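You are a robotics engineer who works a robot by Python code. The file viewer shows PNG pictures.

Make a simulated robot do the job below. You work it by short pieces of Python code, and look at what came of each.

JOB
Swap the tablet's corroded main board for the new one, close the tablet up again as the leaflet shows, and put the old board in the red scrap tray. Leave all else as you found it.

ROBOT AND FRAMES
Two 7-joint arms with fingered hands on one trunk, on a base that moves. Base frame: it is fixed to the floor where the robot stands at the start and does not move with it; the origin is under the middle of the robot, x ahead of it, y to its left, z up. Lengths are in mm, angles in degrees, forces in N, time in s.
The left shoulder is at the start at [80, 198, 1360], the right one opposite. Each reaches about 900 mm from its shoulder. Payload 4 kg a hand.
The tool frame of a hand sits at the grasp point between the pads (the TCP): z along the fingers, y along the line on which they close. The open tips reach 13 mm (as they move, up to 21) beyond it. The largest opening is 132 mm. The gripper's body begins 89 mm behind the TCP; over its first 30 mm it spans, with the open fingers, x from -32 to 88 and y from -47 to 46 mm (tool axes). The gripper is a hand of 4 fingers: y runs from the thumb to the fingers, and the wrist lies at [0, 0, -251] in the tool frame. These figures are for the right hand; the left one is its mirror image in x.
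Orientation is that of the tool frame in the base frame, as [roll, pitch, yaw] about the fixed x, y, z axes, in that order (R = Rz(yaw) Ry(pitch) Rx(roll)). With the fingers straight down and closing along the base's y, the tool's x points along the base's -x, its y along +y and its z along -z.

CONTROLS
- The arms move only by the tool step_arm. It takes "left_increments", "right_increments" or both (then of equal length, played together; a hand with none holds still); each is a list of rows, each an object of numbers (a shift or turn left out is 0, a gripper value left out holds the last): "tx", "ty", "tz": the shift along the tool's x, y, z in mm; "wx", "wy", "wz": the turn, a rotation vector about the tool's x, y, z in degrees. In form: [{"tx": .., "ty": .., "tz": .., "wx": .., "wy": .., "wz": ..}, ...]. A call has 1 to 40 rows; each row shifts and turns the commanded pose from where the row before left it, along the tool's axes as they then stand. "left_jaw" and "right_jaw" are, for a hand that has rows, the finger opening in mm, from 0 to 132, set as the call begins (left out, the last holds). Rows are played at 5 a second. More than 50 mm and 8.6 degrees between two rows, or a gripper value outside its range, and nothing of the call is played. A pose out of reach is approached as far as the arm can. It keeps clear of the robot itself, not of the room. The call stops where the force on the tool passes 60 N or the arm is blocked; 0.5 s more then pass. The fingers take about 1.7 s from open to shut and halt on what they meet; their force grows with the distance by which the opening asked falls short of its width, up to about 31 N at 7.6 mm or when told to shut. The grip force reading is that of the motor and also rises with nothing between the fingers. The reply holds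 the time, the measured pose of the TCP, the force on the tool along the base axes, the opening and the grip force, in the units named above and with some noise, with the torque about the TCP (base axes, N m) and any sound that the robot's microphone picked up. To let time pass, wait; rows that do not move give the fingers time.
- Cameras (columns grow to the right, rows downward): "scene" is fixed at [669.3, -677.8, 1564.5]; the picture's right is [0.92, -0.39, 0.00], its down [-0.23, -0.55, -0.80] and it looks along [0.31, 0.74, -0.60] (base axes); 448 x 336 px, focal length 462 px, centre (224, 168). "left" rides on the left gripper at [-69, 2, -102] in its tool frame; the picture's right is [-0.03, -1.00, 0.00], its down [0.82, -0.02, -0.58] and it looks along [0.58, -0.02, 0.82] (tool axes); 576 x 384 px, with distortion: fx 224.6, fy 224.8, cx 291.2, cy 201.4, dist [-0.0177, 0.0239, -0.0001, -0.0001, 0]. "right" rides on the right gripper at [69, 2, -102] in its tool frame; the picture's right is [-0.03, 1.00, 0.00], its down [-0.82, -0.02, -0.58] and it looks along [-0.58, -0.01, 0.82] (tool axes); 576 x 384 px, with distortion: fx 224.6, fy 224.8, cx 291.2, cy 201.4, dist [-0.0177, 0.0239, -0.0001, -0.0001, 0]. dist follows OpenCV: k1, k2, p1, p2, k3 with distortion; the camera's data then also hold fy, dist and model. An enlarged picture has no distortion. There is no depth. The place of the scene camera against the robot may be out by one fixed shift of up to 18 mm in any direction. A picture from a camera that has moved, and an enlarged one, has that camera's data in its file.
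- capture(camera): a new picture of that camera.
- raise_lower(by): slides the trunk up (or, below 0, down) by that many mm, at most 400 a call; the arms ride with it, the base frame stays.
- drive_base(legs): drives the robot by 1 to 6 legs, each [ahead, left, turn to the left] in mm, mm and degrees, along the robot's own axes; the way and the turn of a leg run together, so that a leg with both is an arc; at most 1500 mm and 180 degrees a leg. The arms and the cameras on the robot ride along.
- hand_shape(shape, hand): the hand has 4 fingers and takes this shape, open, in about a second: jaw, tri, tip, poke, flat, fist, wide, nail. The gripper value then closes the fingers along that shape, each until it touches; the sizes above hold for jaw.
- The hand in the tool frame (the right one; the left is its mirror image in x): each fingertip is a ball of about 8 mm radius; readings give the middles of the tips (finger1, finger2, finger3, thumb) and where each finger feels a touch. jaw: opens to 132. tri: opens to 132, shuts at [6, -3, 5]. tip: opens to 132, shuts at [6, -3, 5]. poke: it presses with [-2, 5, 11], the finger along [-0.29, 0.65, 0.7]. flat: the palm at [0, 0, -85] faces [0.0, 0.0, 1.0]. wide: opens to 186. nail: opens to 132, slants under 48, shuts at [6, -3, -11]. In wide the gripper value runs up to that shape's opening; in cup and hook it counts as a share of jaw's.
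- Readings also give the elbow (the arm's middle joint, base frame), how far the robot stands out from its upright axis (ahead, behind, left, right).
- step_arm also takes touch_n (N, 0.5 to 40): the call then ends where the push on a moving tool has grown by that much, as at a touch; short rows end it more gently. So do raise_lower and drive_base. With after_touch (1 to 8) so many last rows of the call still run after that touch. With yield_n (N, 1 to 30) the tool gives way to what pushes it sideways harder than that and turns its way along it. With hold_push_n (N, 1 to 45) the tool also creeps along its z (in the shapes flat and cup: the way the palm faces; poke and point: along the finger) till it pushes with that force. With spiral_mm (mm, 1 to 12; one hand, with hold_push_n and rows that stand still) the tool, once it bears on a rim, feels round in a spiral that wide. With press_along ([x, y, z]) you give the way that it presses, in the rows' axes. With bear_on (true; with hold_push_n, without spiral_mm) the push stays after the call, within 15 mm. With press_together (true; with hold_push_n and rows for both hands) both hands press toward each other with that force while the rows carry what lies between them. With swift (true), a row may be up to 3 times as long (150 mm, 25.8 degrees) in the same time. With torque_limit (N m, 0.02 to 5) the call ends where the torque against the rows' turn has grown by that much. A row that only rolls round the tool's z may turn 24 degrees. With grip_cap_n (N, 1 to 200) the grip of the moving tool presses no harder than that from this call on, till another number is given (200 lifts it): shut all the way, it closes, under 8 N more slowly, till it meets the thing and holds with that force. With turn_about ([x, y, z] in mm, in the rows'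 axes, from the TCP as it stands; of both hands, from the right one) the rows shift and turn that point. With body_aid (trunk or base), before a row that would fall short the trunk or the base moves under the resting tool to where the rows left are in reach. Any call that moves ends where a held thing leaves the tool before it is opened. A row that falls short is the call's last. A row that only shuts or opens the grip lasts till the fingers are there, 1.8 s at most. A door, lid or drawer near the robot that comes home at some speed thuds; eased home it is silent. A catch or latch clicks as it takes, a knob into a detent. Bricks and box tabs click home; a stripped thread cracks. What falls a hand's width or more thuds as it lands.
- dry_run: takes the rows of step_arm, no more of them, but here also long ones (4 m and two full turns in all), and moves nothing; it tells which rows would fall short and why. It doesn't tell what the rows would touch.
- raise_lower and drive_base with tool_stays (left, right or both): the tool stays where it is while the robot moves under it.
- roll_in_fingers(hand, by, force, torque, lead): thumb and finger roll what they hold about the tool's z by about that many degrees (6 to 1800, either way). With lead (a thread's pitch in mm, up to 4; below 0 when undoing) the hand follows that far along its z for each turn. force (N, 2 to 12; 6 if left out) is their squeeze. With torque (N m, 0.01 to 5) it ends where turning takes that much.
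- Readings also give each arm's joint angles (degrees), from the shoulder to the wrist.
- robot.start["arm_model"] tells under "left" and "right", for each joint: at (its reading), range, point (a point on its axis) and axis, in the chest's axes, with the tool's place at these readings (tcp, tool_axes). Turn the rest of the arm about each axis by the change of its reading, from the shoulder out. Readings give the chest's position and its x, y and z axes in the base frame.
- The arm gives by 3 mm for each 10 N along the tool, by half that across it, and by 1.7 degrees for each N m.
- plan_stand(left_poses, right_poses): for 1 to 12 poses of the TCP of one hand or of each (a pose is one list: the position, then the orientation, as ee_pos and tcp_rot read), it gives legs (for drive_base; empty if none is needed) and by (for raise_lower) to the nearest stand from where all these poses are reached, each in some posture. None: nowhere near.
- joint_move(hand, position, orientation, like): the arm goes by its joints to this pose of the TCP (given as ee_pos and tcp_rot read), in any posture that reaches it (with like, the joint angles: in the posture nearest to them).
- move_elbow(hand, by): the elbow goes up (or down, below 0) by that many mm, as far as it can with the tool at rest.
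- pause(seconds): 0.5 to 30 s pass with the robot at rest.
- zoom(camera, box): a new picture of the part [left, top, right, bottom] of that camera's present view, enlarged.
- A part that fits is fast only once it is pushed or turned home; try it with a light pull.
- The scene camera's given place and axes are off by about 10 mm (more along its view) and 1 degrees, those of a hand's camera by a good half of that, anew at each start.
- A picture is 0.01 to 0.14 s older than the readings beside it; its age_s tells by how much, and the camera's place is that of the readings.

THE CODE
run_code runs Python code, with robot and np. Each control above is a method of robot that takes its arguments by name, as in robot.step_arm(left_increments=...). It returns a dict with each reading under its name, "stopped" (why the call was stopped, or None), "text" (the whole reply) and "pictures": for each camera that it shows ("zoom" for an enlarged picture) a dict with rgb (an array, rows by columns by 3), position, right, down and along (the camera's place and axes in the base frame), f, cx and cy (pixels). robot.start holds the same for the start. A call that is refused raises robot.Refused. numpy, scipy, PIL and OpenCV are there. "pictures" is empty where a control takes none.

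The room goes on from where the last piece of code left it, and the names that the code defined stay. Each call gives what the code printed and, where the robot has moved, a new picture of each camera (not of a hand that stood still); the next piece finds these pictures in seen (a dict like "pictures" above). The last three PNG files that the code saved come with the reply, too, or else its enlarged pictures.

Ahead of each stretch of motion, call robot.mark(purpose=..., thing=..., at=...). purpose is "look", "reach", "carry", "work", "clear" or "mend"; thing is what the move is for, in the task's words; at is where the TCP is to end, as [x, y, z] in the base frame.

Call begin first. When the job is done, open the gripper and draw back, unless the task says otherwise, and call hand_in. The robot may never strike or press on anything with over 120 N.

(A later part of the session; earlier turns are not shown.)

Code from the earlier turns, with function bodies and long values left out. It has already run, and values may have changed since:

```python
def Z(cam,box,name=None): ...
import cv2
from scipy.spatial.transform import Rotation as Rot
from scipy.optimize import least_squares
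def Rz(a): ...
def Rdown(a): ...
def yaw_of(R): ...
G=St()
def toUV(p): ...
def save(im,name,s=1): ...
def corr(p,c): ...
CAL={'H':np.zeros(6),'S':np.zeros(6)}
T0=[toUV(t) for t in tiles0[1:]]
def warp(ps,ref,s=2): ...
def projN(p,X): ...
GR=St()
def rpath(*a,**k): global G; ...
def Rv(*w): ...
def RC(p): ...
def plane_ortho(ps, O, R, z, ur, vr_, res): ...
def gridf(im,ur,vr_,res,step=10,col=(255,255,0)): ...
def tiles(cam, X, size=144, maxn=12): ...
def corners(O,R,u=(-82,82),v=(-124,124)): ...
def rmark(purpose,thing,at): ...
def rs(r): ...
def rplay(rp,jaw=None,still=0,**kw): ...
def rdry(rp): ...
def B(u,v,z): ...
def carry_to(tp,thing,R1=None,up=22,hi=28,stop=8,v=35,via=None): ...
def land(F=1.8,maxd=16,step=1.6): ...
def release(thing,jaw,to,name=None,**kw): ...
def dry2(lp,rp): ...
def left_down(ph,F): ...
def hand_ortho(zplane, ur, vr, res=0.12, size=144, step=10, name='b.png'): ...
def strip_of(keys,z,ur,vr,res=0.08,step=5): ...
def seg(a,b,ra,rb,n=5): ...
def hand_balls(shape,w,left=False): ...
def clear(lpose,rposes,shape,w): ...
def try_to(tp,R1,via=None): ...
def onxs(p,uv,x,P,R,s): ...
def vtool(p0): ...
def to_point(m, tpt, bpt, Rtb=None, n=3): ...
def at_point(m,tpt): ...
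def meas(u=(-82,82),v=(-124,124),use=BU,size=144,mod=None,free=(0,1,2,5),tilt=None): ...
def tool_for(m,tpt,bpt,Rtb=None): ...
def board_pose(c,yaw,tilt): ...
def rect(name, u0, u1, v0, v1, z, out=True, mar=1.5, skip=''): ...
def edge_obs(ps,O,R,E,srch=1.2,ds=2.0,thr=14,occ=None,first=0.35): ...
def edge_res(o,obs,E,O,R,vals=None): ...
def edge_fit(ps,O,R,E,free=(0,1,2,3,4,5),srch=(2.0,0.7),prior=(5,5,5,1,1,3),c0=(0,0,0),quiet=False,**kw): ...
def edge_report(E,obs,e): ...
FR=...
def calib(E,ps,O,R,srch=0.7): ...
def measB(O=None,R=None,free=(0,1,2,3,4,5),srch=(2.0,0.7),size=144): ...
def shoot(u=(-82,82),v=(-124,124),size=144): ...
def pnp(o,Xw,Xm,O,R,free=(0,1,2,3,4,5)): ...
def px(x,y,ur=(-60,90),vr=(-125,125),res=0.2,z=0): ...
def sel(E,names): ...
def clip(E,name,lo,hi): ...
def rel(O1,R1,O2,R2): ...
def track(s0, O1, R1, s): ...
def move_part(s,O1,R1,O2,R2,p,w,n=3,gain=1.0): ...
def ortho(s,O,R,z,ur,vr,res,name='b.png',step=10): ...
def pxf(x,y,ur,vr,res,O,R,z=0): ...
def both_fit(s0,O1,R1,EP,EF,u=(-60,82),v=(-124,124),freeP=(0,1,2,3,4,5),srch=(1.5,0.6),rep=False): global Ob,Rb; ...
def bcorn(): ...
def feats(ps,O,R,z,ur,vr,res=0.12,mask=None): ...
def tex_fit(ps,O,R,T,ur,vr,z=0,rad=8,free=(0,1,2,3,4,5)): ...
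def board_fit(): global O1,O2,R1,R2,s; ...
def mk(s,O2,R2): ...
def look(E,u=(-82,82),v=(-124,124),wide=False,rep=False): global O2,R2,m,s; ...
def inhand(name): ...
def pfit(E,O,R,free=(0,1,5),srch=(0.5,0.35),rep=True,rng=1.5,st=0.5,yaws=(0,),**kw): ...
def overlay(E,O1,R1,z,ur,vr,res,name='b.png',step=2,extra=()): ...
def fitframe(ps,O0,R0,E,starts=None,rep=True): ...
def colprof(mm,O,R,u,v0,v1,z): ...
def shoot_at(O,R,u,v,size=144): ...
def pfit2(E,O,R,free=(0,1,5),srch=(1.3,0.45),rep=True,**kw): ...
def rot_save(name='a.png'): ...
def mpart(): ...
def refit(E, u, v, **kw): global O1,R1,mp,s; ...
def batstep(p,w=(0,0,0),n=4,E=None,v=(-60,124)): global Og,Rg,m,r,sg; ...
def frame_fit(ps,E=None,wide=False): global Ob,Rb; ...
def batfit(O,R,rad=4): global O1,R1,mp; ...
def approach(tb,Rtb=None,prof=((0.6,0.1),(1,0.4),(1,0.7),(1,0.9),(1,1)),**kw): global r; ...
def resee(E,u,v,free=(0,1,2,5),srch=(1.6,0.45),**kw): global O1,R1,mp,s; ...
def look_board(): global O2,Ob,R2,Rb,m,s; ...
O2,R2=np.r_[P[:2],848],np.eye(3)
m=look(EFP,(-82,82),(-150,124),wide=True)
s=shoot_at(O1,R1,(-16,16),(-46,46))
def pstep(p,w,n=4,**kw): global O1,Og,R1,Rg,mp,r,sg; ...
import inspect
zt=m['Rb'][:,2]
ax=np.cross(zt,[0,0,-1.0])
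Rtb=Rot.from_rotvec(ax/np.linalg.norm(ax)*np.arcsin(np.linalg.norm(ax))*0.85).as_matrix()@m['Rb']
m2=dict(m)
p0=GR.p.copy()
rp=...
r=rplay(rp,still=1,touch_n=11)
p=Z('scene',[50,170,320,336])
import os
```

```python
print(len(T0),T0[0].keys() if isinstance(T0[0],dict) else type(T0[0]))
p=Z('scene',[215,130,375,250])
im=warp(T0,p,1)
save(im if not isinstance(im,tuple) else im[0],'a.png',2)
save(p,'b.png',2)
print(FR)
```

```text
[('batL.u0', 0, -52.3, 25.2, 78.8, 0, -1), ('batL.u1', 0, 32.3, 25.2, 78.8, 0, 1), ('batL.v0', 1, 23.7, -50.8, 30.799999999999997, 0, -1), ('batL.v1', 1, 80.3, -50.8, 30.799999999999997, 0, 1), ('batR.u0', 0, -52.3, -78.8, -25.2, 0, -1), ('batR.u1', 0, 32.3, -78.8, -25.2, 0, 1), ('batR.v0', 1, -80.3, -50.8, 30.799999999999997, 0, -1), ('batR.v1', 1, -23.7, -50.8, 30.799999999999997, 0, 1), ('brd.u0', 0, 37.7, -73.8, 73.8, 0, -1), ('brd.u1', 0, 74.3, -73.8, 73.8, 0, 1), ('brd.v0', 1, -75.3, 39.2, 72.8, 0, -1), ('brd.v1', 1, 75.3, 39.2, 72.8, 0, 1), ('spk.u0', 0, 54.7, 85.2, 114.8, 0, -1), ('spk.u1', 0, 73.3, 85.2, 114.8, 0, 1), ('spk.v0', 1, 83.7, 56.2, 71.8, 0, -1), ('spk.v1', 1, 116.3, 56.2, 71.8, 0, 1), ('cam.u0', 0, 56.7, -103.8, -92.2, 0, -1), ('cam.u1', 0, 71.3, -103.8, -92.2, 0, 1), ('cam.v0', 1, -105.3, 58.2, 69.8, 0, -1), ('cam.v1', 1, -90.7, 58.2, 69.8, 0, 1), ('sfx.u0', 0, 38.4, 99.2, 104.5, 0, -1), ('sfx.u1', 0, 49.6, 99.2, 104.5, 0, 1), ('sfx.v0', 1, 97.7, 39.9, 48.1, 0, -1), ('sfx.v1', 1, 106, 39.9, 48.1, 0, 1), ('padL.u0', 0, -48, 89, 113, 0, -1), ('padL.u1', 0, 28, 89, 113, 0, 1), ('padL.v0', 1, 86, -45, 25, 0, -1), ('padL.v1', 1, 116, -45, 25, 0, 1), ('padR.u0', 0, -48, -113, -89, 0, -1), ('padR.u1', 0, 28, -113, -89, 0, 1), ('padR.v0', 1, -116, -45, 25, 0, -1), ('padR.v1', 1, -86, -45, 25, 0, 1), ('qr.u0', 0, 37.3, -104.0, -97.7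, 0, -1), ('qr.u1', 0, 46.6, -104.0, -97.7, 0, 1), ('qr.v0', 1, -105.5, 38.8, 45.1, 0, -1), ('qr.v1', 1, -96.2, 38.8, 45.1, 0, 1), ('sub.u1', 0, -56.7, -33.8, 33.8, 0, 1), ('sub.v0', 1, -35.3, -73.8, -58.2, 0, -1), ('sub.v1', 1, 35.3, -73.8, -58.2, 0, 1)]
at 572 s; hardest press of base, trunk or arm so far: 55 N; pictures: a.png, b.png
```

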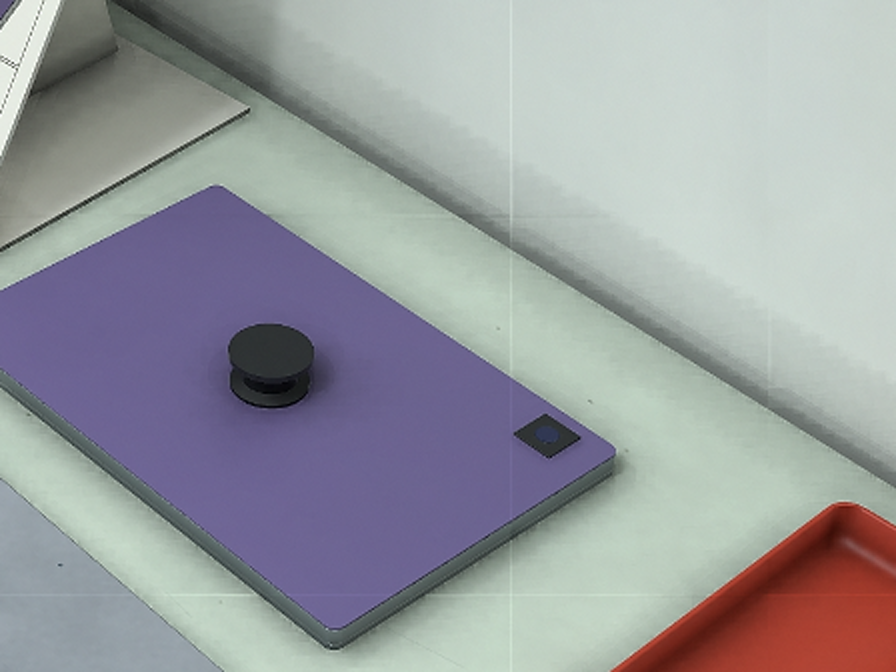

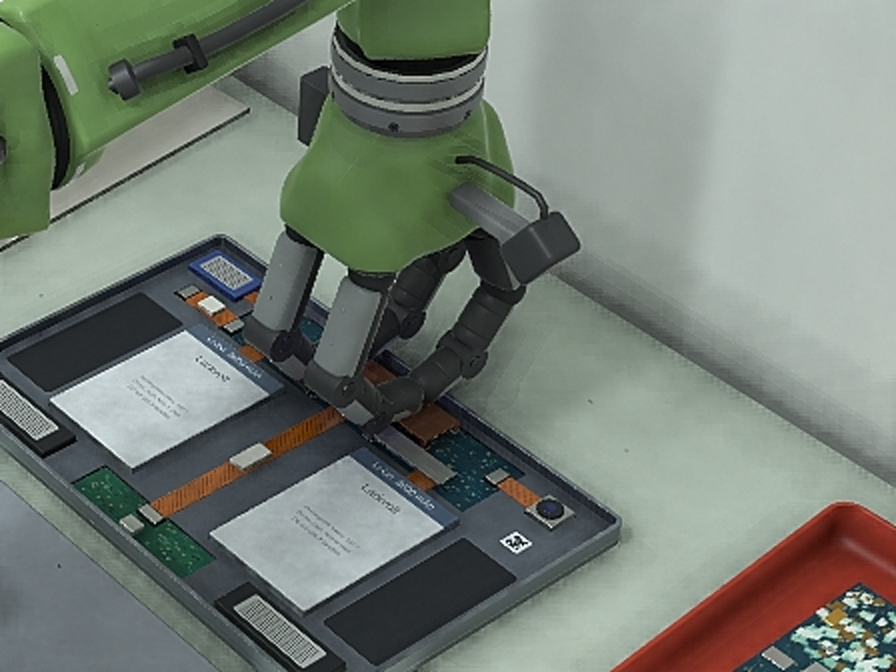

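```python
c=robot.capture(camera='left')['pictures']['left'];save(c,'a.png',2)
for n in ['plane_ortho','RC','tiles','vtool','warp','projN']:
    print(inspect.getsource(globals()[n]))
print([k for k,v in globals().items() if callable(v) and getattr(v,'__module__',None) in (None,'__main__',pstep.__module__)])
```

```text
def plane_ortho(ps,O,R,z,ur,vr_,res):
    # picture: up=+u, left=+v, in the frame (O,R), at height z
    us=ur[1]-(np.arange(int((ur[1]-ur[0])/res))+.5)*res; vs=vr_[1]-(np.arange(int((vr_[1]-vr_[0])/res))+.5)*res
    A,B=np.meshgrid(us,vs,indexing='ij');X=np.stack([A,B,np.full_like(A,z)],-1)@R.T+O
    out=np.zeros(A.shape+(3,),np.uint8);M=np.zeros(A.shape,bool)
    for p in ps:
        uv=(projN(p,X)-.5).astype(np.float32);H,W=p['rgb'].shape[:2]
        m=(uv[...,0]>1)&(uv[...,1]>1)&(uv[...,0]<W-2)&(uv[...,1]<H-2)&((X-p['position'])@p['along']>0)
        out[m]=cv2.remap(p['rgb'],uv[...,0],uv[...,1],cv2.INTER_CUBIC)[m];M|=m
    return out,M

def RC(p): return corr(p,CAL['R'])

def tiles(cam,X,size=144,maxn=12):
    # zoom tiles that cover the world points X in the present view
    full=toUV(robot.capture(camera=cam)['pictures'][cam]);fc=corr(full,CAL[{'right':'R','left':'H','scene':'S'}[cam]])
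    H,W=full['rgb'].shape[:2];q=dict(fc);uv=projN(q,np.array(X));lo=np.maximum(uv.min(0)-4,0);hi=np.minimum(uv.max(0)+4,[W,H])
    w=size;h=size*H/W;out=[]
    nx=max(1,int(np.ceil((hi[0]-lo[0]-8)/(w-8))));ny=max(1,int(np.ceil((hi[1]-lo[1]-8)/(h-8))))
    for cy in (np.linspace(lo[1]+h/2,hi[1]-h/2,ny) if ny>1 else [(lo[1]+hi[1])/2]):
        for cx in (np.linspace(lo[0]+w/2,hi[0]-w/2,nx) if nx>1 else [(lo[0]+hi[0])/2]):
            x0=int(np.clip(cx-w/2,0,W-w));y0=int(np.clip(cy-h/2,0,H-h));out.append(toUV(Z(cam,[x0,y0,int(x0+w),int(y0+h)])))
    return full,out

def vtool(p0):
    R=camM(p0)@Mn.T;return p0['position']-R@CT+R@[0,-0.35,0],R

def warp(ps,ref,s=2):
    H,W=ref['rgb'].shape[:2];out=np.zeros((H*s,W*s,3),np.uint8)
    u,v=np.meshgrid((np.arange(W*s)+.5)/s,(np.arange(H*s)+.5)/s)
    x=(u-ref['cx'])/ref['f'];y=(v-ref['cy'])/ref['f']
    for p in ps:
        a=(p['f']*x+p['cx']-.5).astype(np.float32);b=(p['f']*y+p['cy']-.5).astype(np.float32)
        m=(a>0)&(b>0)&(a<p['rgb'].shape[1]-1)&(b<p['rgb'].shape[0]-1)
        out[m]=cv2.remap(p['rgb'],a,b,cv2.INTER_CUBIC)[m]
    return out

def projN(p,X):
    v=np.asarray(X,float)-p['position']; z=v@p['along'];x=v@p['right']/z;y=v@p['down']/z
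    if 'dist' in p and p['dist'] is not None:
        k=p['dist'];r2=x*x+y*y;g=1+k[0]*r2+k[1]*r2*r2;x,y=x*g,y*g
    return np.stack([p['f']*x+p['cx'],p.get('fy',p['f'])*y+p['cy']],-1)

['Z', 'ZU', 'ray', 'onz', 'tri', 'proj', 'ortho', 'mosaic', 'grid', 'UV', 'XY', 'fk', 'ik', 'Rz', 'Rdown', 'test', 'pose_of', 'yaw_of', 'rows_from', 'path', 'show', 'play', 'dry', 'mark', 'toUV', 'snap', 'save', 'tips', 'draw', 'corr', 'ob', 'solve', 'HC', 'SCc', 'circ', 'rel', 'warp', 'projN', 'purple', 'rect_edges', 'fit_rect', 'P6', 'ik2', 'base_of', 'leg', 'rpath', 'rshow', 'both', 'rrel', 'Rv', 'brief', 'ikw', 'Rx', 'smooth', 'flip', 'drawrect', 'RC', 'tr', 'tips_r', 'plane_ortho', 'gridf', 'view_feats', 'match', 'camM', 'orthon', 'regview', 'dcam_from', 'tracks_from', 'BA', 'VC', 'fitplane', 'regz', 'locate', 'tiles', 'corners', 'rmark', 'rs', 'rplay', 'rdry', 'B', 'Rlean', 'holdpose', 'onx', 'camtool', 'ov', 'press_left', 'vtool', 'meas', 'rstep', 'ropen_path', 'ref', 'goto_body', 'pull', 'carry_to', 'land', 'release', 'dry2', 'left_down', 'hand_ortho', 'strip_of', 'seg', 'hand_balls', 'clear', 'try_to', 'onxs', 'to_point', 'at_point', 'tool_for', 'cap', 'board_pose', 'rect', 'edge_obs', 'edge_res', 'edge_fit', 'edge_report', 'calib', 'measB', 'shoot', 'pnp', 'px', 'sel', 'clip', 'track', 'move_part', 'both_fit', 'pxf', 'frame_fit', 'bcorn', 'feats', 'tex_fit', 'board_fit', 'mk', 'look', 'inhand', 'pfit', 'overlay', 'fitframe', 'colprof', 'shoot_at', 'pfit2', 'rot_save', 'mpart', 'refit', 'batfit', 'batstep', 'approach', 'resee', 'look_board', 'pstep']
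at 572 s; hardest press of base, trunk or arm so far: 55 N; pictures: a.png
```

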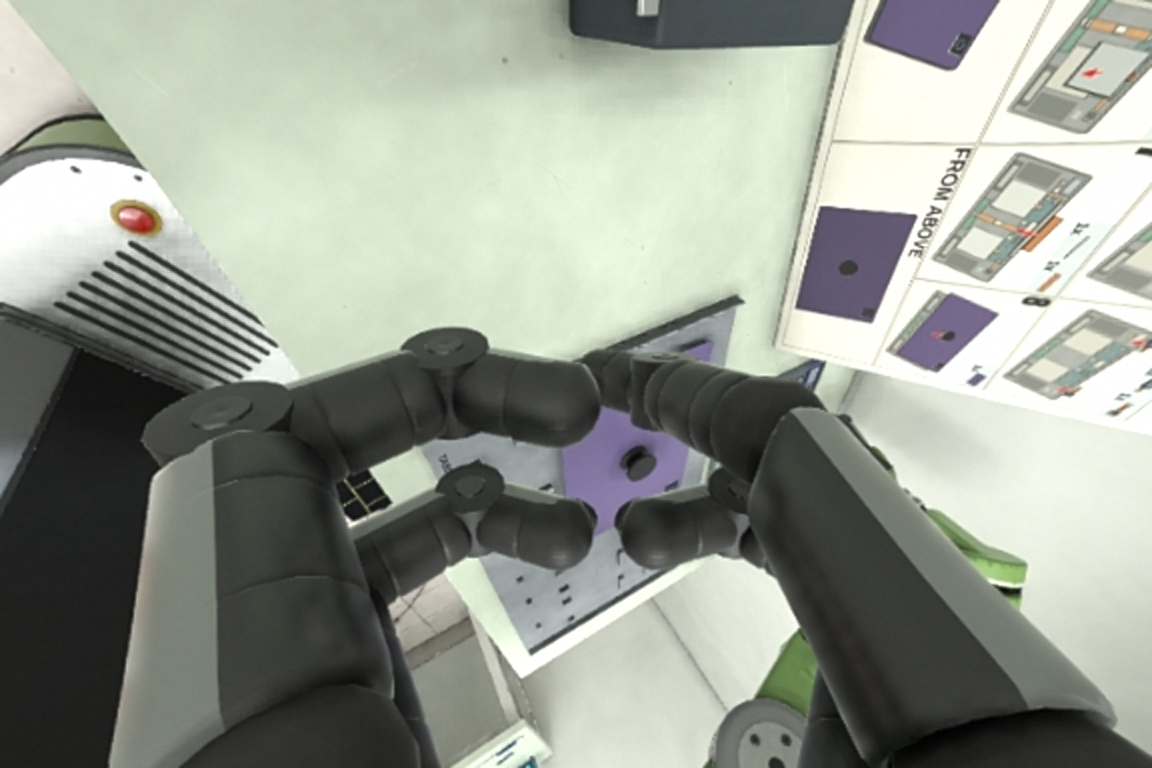

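```python
rp=rpath([GR.p+[0,0,30],[1020,-245,930]],R1=Rdown(269),v=30,rnd=20)
print(rdry(rp+[(np.array([821,-127,900.]),Rdown(266)),(np.array([821,-127,865.]),Rdown(266))]))
```

```text
8 every row is in reach
True
at 572 s; hardest press of base, trunk or arm so far: 55 N; pictures: scene
```

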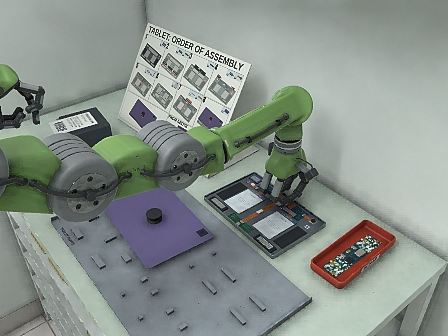

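```python
rmark('reach','back cover',[821,-127,868])
r=rplay(rp)
r=robot.hand_shape(shape='jaw',hand='right');G.last=r;rs(r)
m=look(FR,u=(-100,100),v=(-124,124),wide=True,rep=True)
s_open=s;O_open,R_open=O2.copy(),R2.copy()
ortho(s,O2,R2,2,(-90,90),(-130,130),0.2,'a.png',step=20)
```

```text
t 573.4 | R [1020.5  -245.55  930.5 ] err [ 0.5  -0.55  0.5 ] rerr [ 0.19 -0.3  -0.  ] F [ 0.27 -0.9  -0.3 ] T [-0.01 -0.01  0.02] w 0.2 gf 7.9 | LF [-0.11  0.34  0.  ] | touch None
t 574.3 | R [1020.69 -245.6   930.6 ] err [ 0.69 -0.6   0.6 ] rerr [ 0.2 -0.2 -0. ] F [ 0.09  0.7  -0.7 ] T [-0.    0.03  0.03] w 123.7 gf 0.2 | LF [0.04 0.51 0.  ] | touch None
frame n 583 inl 346 med 0.070 [1033.79 -249.79  845.26] [ 0.03 -0.11 -0.55]
batL.u0:-0.02(27) batL.u1:+0.41(27) batL.v0:-0.04(39) batR.u0:-0.00(27) batR.u1:+0.39(27) batR.v0:+0.10(41) batR.v1:+0.15(41) brd.u0:-0.02(70) brd.u1:+0.20(74) brd.v0:-0.08(13) brd.v1:-0.05(14) spk.u0:-0.04(15) spk.u1:+0.28(7) spk.v0:-0.01(6) sfx.u0:-0.22(3) sfx.u1:+0.21(3) sfx.v1:+0.25(5) padL.u0:-0.14(13) padL.u1:+0.03(13) padL.v0:-0.19(36) padL.v1:+0.05(36) sub.u1:+0.01(30) sub.v0:+0.07(8) sub.v1:+0.03(8)
tool in body [-11.74   2.87  85.07] yaw 269.53 [0.08 0.05]
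at 574 s; hardest press of base, trunk or arm so far: 55 N; pictures: scene, right, a.png
```

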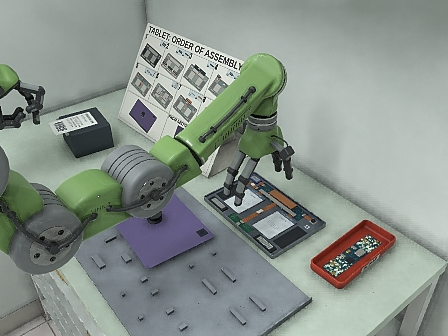

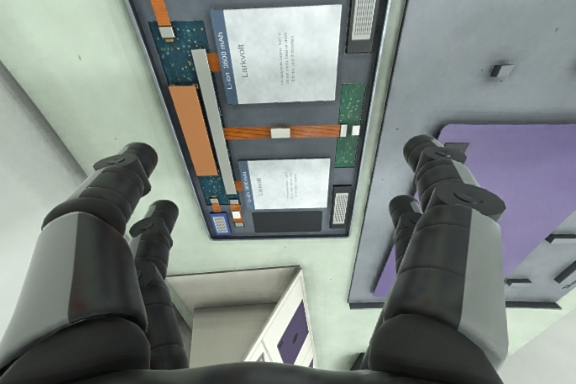

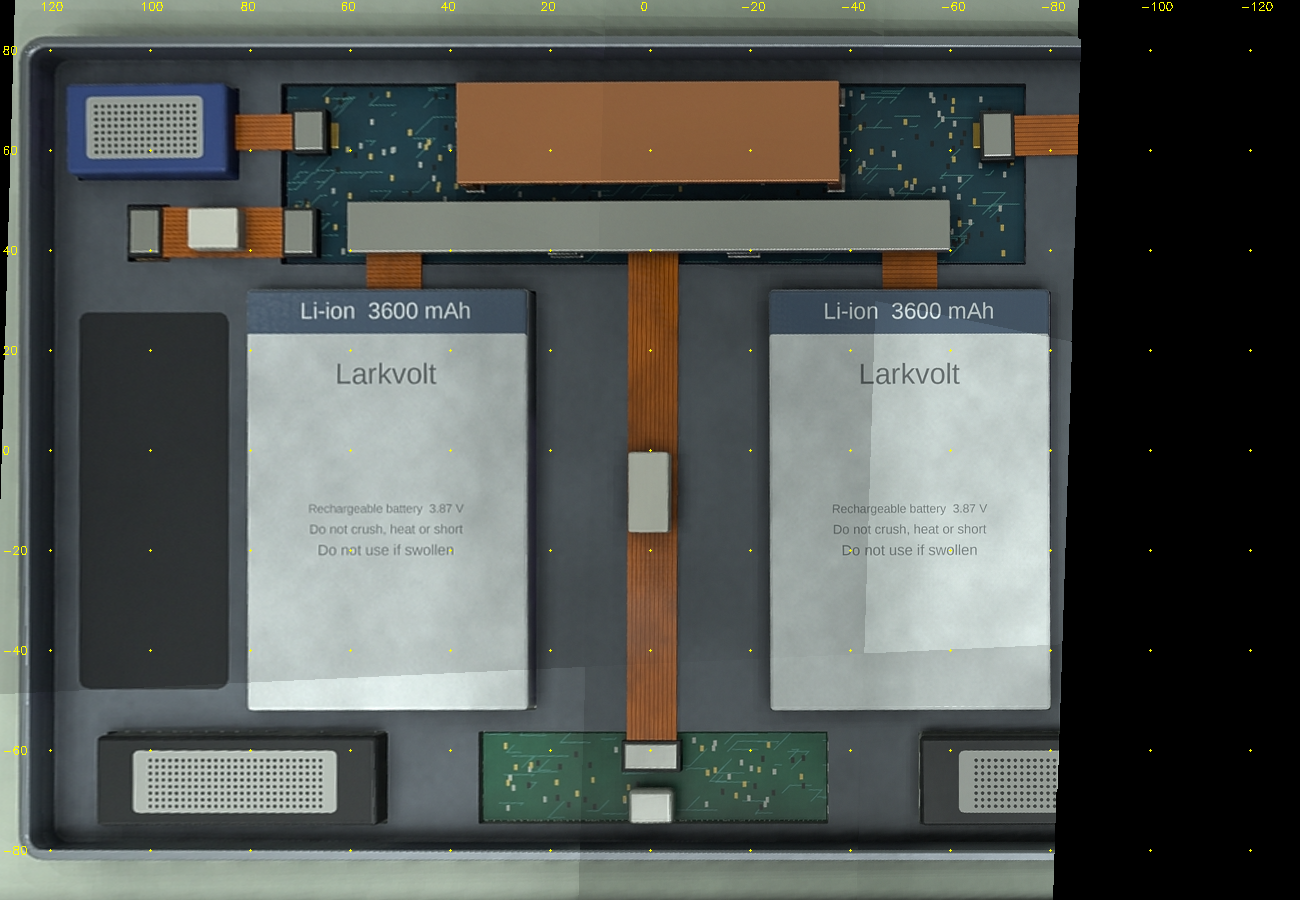

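```python
def all_tiles(cam='right',size=144):
    full=toUV(robot.capture(camera=cam)['pictures'][cam]);H,W=full['rgb'].shape[:2];w=size;h=size*H/W;out=[]
    nx=int(np.ceil((W-8)/(w-8)));ny=int(np.ceil((H-8)/(h-8)))
    for y0 in np.linspace(0,H-h,ny):
        for x0 in np.linspace(0,W-w,nx):
            out.append(toUV(Z(cam,[int(x0),int(y0),int(int(x0)+w),int(int(y0)+h)])))
    return full,out
full,ts=all_tiles();ps=[RC(t) for t in ts];P,Rt=vtool(ts[0]);s=dict(ps=ps,P=P,Rt=Rt,full=RC(full))
O2,R2,obs,e=frame_fit(ps,FR);s_ref=s;O_ref,R_ref=O2.copy(),R2.copy()
print(len(ps),[np.round(p['position'],2) for p in ps[:3]])
im,M=plane_ortho(ps,O2,R2,-5,(-220,200),(-100,300),0.35)
g=cv2.cvtColor(im,cv2.COLOR_RGB2GRAY).astype(float);d=np.clip(128+6*(g-cv2.GaussianBlur(g,(0,0),8)),0,255).astype(np.uint8)
save(gridf(im,(-220,200),(-100,300),0.35,step=20),'a.png');save(d,'b.png')
```

```text
frame n 585 inl 348 med 0.063 [1033.79 -249.79  845.31] [ 0.02 -0.09 -0.55]
25 [array([1012.79, -313.28, 1033.92]), array([1012.79, -313.28, 1033.92]), array([1012.79, -313.28, 1033.92])]
at 574 s; hardest press of base, trunk or arm so far: 55 N; pictures: a.png, b.png
```

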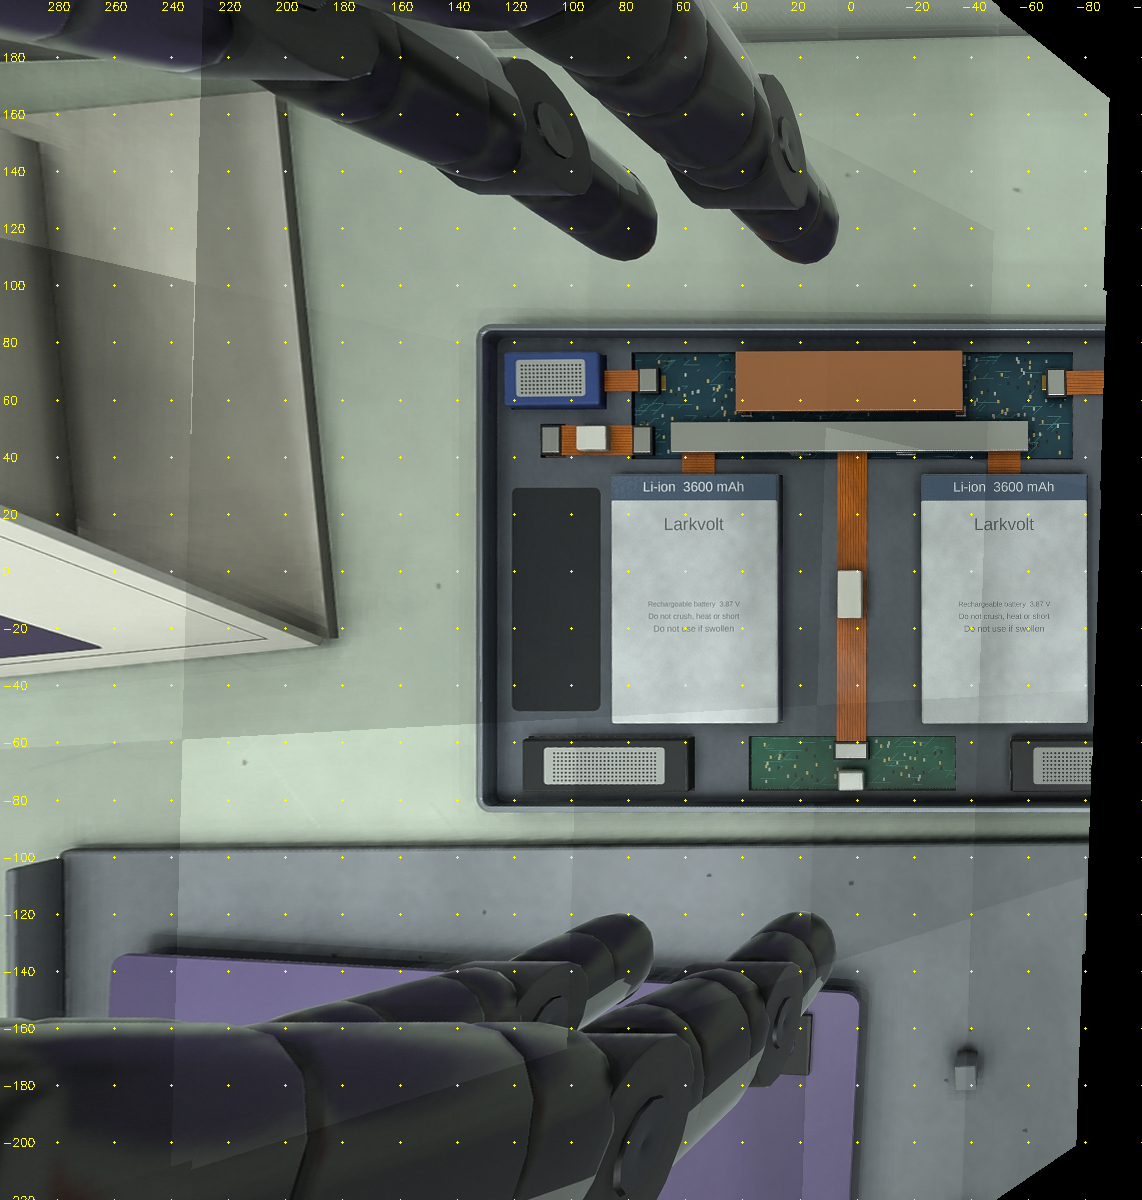

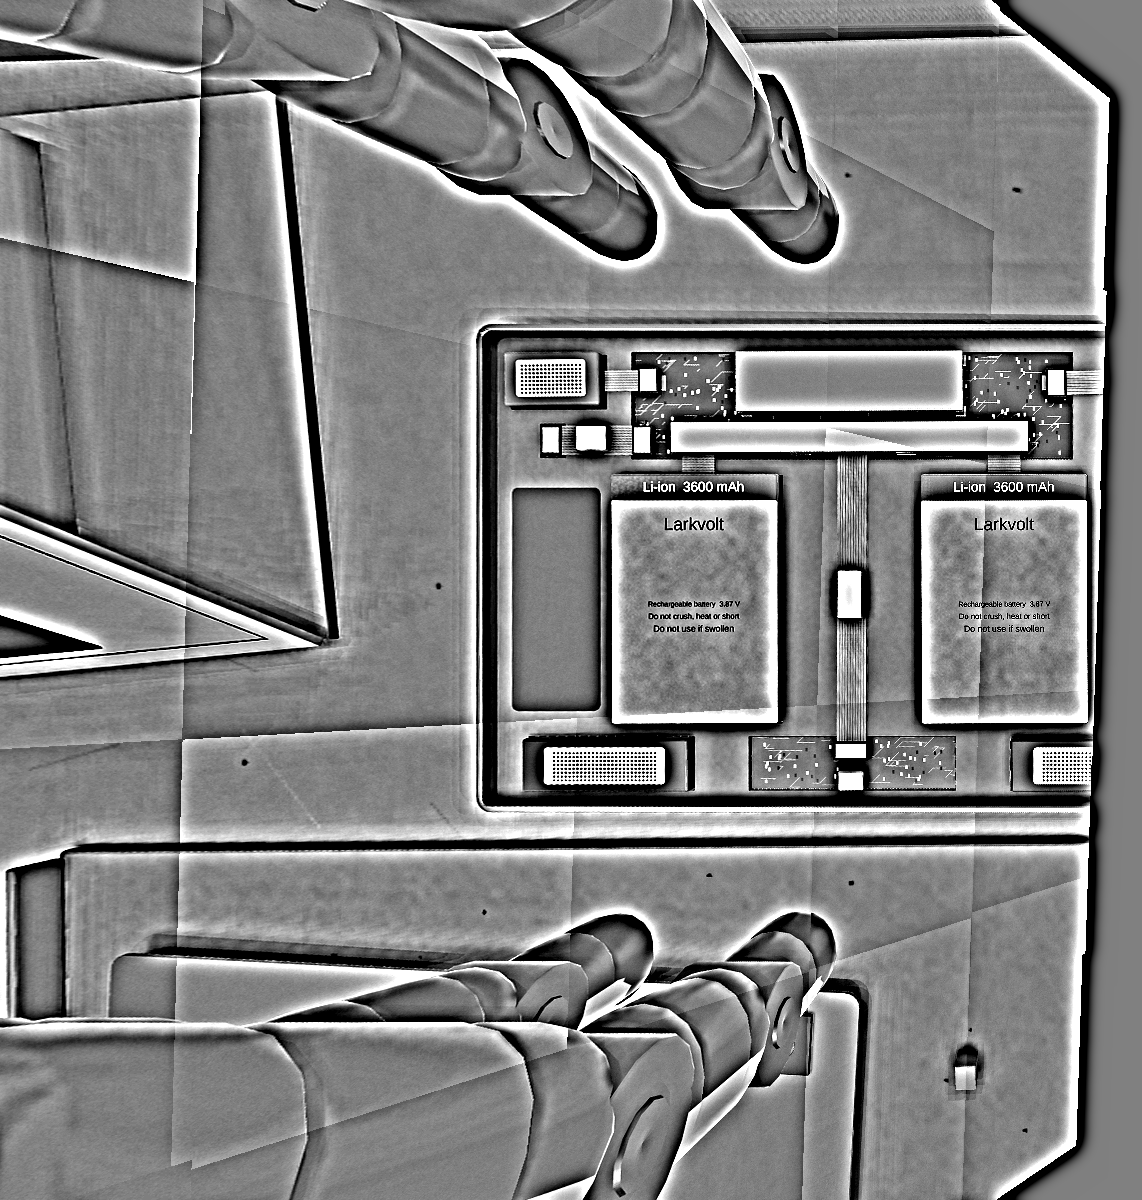

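```python
rp=rpath([[840,-138,915],[821,-127,892]],R1=Rdown(266),v=40,rnd=30)
r=rplay(rp,jaw=52,still=1)
print(r['right_fingertips'])
full,ts=all_tiles();ps=[RC(t) for t in ts];P,Rt=vtool(ts[0]);s=dict(ps=ps,P=P,Rt=Rt,full=RC(full));print(P,yaw_of(Rt))
Oc=np.array([821,-127,852.8]);Rc=Rz(-4)
im,M=plane_ortho(ps,Oc,Rc,0,(-100,100),(-100,140),0.22);save(gridf(im,(-100,100),(-100,140),0.22,step=20),'a.png')
```

```text
t 577.4 | R [ 820.   -127.68  891.8 ] err [-1.   -0.68 -0.2 ] rerr [-0.11 -0.09  0.2 ] F [-0.09  0.44  1.4 ] T [0.02 0.03 0.03] w 52.2 gf 0.1 | LF [ 0.18 -0.47 -0.6 ] | touch None
[[18.0, 34.3, 5.4], [-17.5, 34.3, 4.1], [-18.4, -33.7, 4.8], [18.4, -34.2, 4.5]]
[ 821.7  -126.72  891.61] 266.31333283954353
at 577 s; hardest press of base, trunk or arm so far: 55 N; pictures: scene, right, a.png
```

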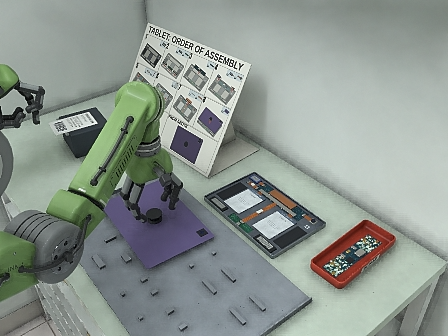

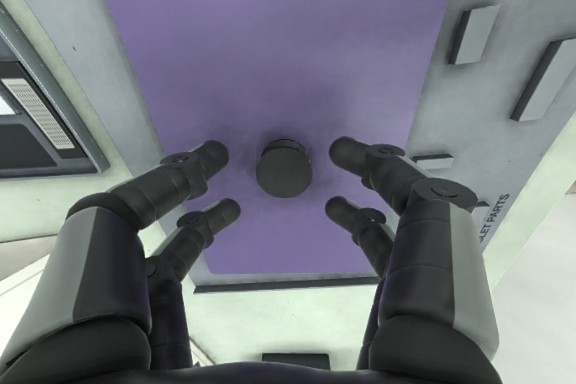

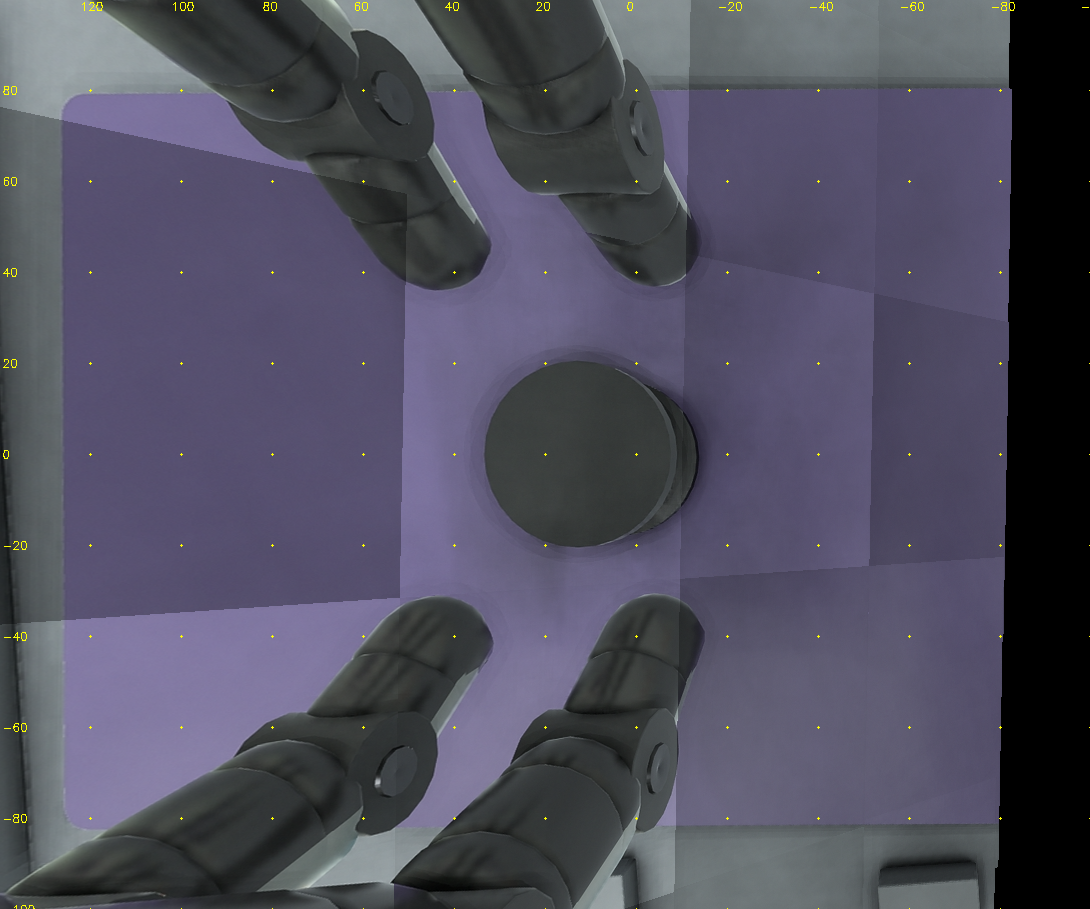

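```python
def scene_tiles(O,R,u=(-90,90),v=(-132,132)):
    full,ts=tiles('scene',corners(O,R,u,v),size=76);return [corr(t,CAL['S']) for t in ts]
sc_open=scene_tiles(O_ref,R_ref);print(len(sc_open),sc_open[0]['position'],sc_open[0]['f'])
im,M=plane_ortho(sc_open,O_ref,R_ref,5,(-100,100),(-140,140),0.22);save(gridf(im,(-100,100),(-140,140),0.22,step=20),'a.png')
ims=[]
for ur,vr in (((70,90),(105,130)),((-90,-70),(105,130)),((70,90),(-80,-55)),((-90,-70),(-80,-55))):
    im,M=plane_ortho(s_ref['ps'],O_ref,R_ref,5,ur,vr,0.05);ims.append(gridf(im,ur,vr,0.05,step=2))
save(np.vstack([np.hstack([ims[0],ims[2]]),np.hstack([ims[1],ims[3]])]),'b.png')
```

```text
4 [ 470.97 -830.35 1550.43] 2720.9
at 577 s; hardest press of base, trunk or arm so far: 55 N; pictures: a.png, b.png
```

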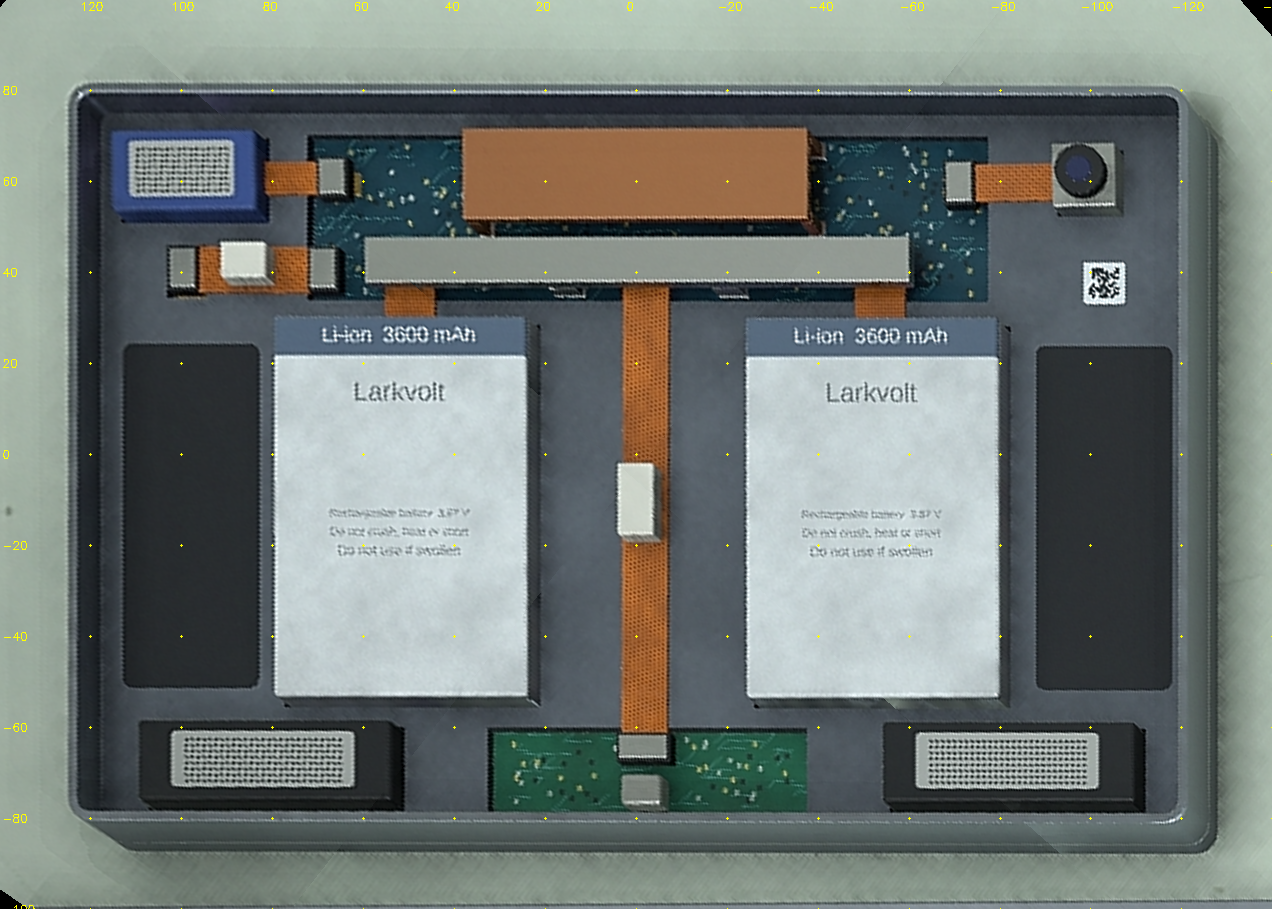

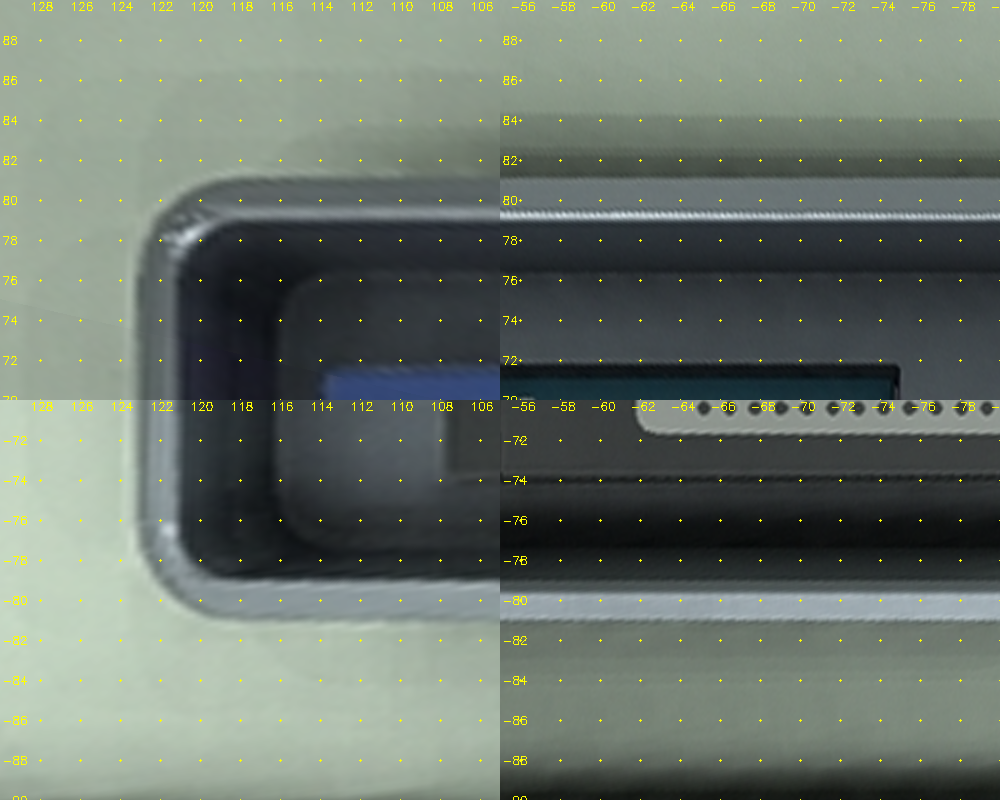

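```python
EV=[('u0',0,-81,-78,25,0,-1),('u1',0,81,-78,-18,0,1),('u1b',0,81,98,116,0,1),('v1',1,123,-72,72,0,1)]
Oc=np.array([821,-127,852.8])+Rz(-4)@[-0.8,3,0];Rc=Rz(-3.8)
Oc,Rc,obs,e=edge_fit(s['ps'],Oc,Rc,EV,srch=(2.0,0.7),prior=(5,5,5,.4,.4,3),thr=6);edge_report(EV,obs,e)
print('tool in cover',Rc.T@(s['P']-Oc),yaw_of(Rc.T@s['Rt']))
im,M=plane_ortho(s['ps'],Oc,Rc,17,(-30,30),(-30,30),0.08);im=gridf(im,(-30,30),(-30,30),0.08,step=5);cv2.circle(im,(375,375),225,(255,0,255),1);save(im,'a.png')
# scene camera against the body
ER=[('u1',0,81,-115,115,5,1),('v1',1,123,-74,74,5,1),('u0i',0,-79,-48,48,5,1),('v0i',1,-121,-50,74,5,1)]
Os,Rs,obs,e=edge_fit(sc_open,O_ref+R_ref@[0.2,1.3,0],R_ref,ER,free=(0,1,5),srch=(1.2,0.7),thr=6);edge_report(ER,obs,e)
```

```text
edges n 146 inl 86 med 0.095 [ 820.14 -126.77  854.93] [ 0.11  0.53 -3.29]
u0:-0.00(38) u1:+0.07(31) u1b:-0.02(10) v1:+0.02(67)
tool in cover [ 1.22  0.19 36.7 ] 269.603066734829
edges n 303 inl 237 med 0.043 [1034.2  -247.92  845.31] [ 0.02 -0.09 -0.72]
u1:+0.01(116) v1:+0.11(75) u0i:-0.05(49) v0i:-0.07(63)
at 577 s; hardest press of base, trunk or arm so far: 55 N; pictures: a.png
```

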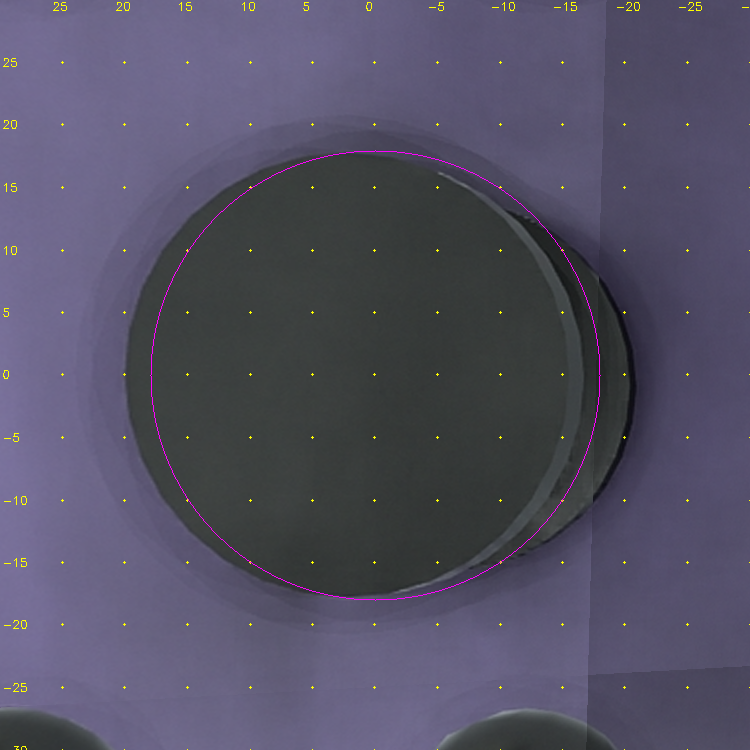

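```python
def pur_obs(ps,O,R,E,srch=2.0,ds=2.0):
    # the place where the purple of the cover ends, by colour
    out=[];t=np.arange(-srch-1.2,srch+1.2001,0.04);o=ps[0]['position']
    for ei,(nm,ax,val,lo,hi,z,side) in enumerate(E):
        for q in np.linspace(lo,hi,max(2,int((hi-lo)/ds)+1)):
            c=np.zeros(3);c[ax]=val;c[1-ax]=q;c[2]=z;nv=np.zeros(3);nv[ax]=side;al=np.zeros(3);al[1-ax]=1
            X=(c+t[:,None,None]*nv+np.linspace(-0.8,0.8,9)[None,:,None]*al)@R.T+O;best=None
            for p in ps:
                if (O+R@c-o)@p['along']<=0: continue
                uv=projN(p,X[[0,0,-1,-1],[0,-1,0,-1]]);H,W=p['rgb'].shape[:2]
                mg=min(uv[:,0].min(),uv[:,1].min(),W-uv[:,0].max(),H-uv[:,1].max())
                if mg>2 and (best is None or mg>best[0]): best=(mg,p)
            if best is None: continue
            p=best[1];uv=(projN(p,X)-.5).astype(np.float32);pr=cv2.remap(p['rgb'],uv[...,0],uv[...,1],cv2.INTER_CUBIC).astype(float).mean(1)
            f=pr[:,2]-pr[:,1];a=np.median(f[:20]);b=np.median(f[-20:])
            if a<18 or a-b<14 or b>0.45*a: continue
            k=np.where(f<(a+b)/2)[0][0]
            if k<20 or k>len(t)-20: continue
            tt=t[k-1]+0.04*(f[k-1]-(a+b)/2)/(f[k-1]-f[k]);Xe=O+R@(c+tt*nv);out.append((ei,(Xe-o)/np.linalg.norm(Xe-o),q))
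    return out
def cov_fit(views,O,R,free=(0,1,2,3,4,5),prior=(5,5,5,1,1,3),srch=(3,1.5),rep=True):
    O0,R0=O.copy(),R.copy()
    def un(y):
        x=np.zeros(6);x[list(free)]=y;return O0+x[:3],Rv(*x[3:])@R0
    y=np.zeros(len(free));pw=0.15/np.array(prior,float)[list(free)]
    for sr in srch:
        ob_=[pur_obs(ps,*un(y),E,sr) for ps,E in views]
        f=lambda y:np.concatenate([edge_res(ps[0]['position'],b,E,*un(y)) for (ps,E),b in zip(views,ob_)]+[y*pw])
        y=least_squares(f,y,loss='soft_l1',f_scale=0.15).x
    O,R=un(y)
    for (ps,E),b in zip(views,ob_):
        e=edge_res(ps[0]['position'],b,E,O,R)
        if rep: print('n',len(e),'med %.3f'%np.median(abs(e)),end=' ');edge_report(E,b,e)
    print('cover',O,Rot.from_matrix(R).as_rotvec(degrees=True));return O,R
EV=rect('c',-81,81,-123,123,0,mar=7)
Oc=np.array([821,-127,852.8])+Rz(-4)@[-0.8,3,0];Rc=Rz(-3.8)
Oc,Rc=cov_fit([(s['ps'],EV)],Oc,Rc,prior=(5,5,5,.3,.3,3))
print('tool in cover',Rc.T@(s['P']-Oc),yaw_of(Rc.T@s['Rt']))
im,M=plane_ortho(s['ps'],Oc,Rc,17,(-30,30),(-30,30),0.08);im=gridf(im,(-30,30),(-30,30),0.08,step=5);cv2.circle(im,(375,375),225,(255,0,255),1);save(im,'a.png')
scv=scene_tiles(Oc,Rc)
Ocs,Rcs=cov_fit([(scv,EV)],Oc,Rc,free=(0,1,5))
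```

```text
n 179 med 0.014 c.u0:-0.00(45) c.u1:+0.00(59) c.v1:+0.00(75)
cover [ 820.48 -123.53  852.63] [-0.03  0.09 -3.64]
tool in cover [ 1.37 -3.12 38.98] 269.9576890453063
n 294 med 0.147 c.u0:-0.08(109) c.u1:+0.13(73) c.v0:-0.12(75) c.v1:+0.80(37)
cover [ 820.47 -124.66  852.63] [-0.03  0.09 -3.66]
at 577 s; hardest press of base, trunk or arm so far: 55 N; pictures: a.png
```

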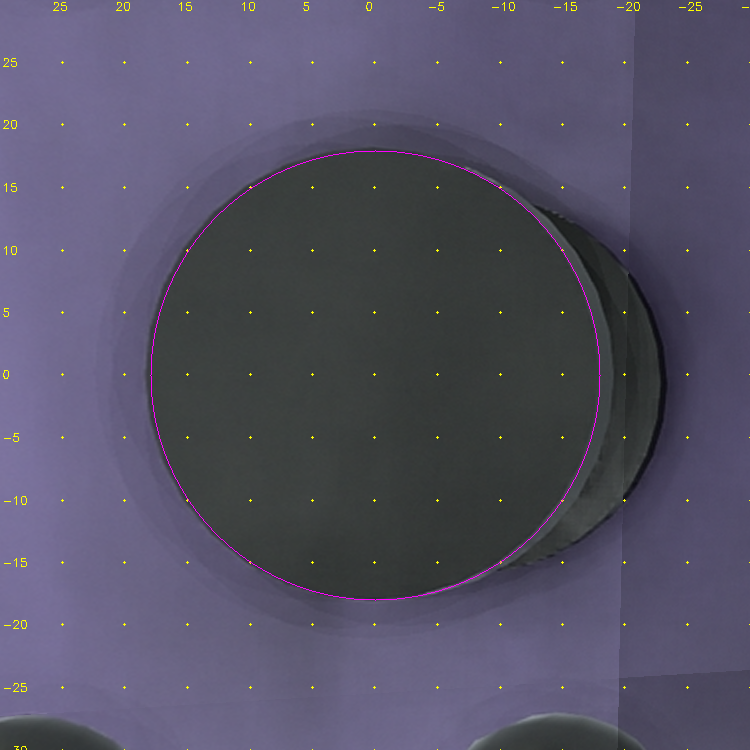

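```python
rmark('reach','back cover',Oc+[0,0,13])
mc=mk(s,Oc,Rc)
tp=to_point(mc,[0,0,0],[0,0,15.0],Rdown(270),n=1)[0];d=tp[0]-GR.p;print(d)
w=Rot.from_matrix(tp[1]@GR.R.T).as_rotvec()
r=rplay([(GR.p+[d[0]*a,d[1]*a,d[2]*b],Rot.from_rotvec(w*a).as_matrix()@GR.R) for a,b in ((0.7,0.2),(1,0.55),(1,0.85),(1,1))],jaw=48,still=1,touch_n=6)
def shoot_all():
    full,ts=all_tiles();ps=[RC(t) for t in ts];P,Rt=vtool(ts[0]);return dict(ps=ps,P=P,Rt=Rt,full=RC(full))
s=shoot_all();Oc,Rc=cov_fit([(s['ps'],EV)],Oc,Rc,prior=(5,5,5,.3,.3,3))
print('tool in cover',Rc.T@(s['P']-Oc),yaw_of(Rc.T@s['Rt']),r['right_fingertips'])
```

```text
[ -1.2    3.19 -23.98]
t 578.8 | R [ 822.18 -123.2   866.2 ] err [ 2.38  0.61 -1.82] rerr [-0.31 -0.06  0.16] F [ 0.34  0.11 -0.3 ] T [ 0.01 -0.04 -0.01] w 47.5 gf 0.1 | LF [-0.29  0.08  0.3 ] | touch None
n 171 med 0.011 c.u0:+0.00(36) c.u1:+0.00(60) c.v1:+0.00(75)
cover [ 820.28 -123.76  852.98] [ 0.11  0.02 -3.72]
tool in cover [ 1.91  0.24 14.48] 269.9643616733866 [[17.5, 32.2, 5.0], [-18.3, 32.7, 5.1], [-17.8, -32.5, 5.7], [17.4, -31.8, 4.9]]
at 579 s; hardest press of base, trunk or arm so far: 55 N; pictures: scene, right, 2937_zoom.png, 2938_zoom.png, 2939_zoom.png
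```

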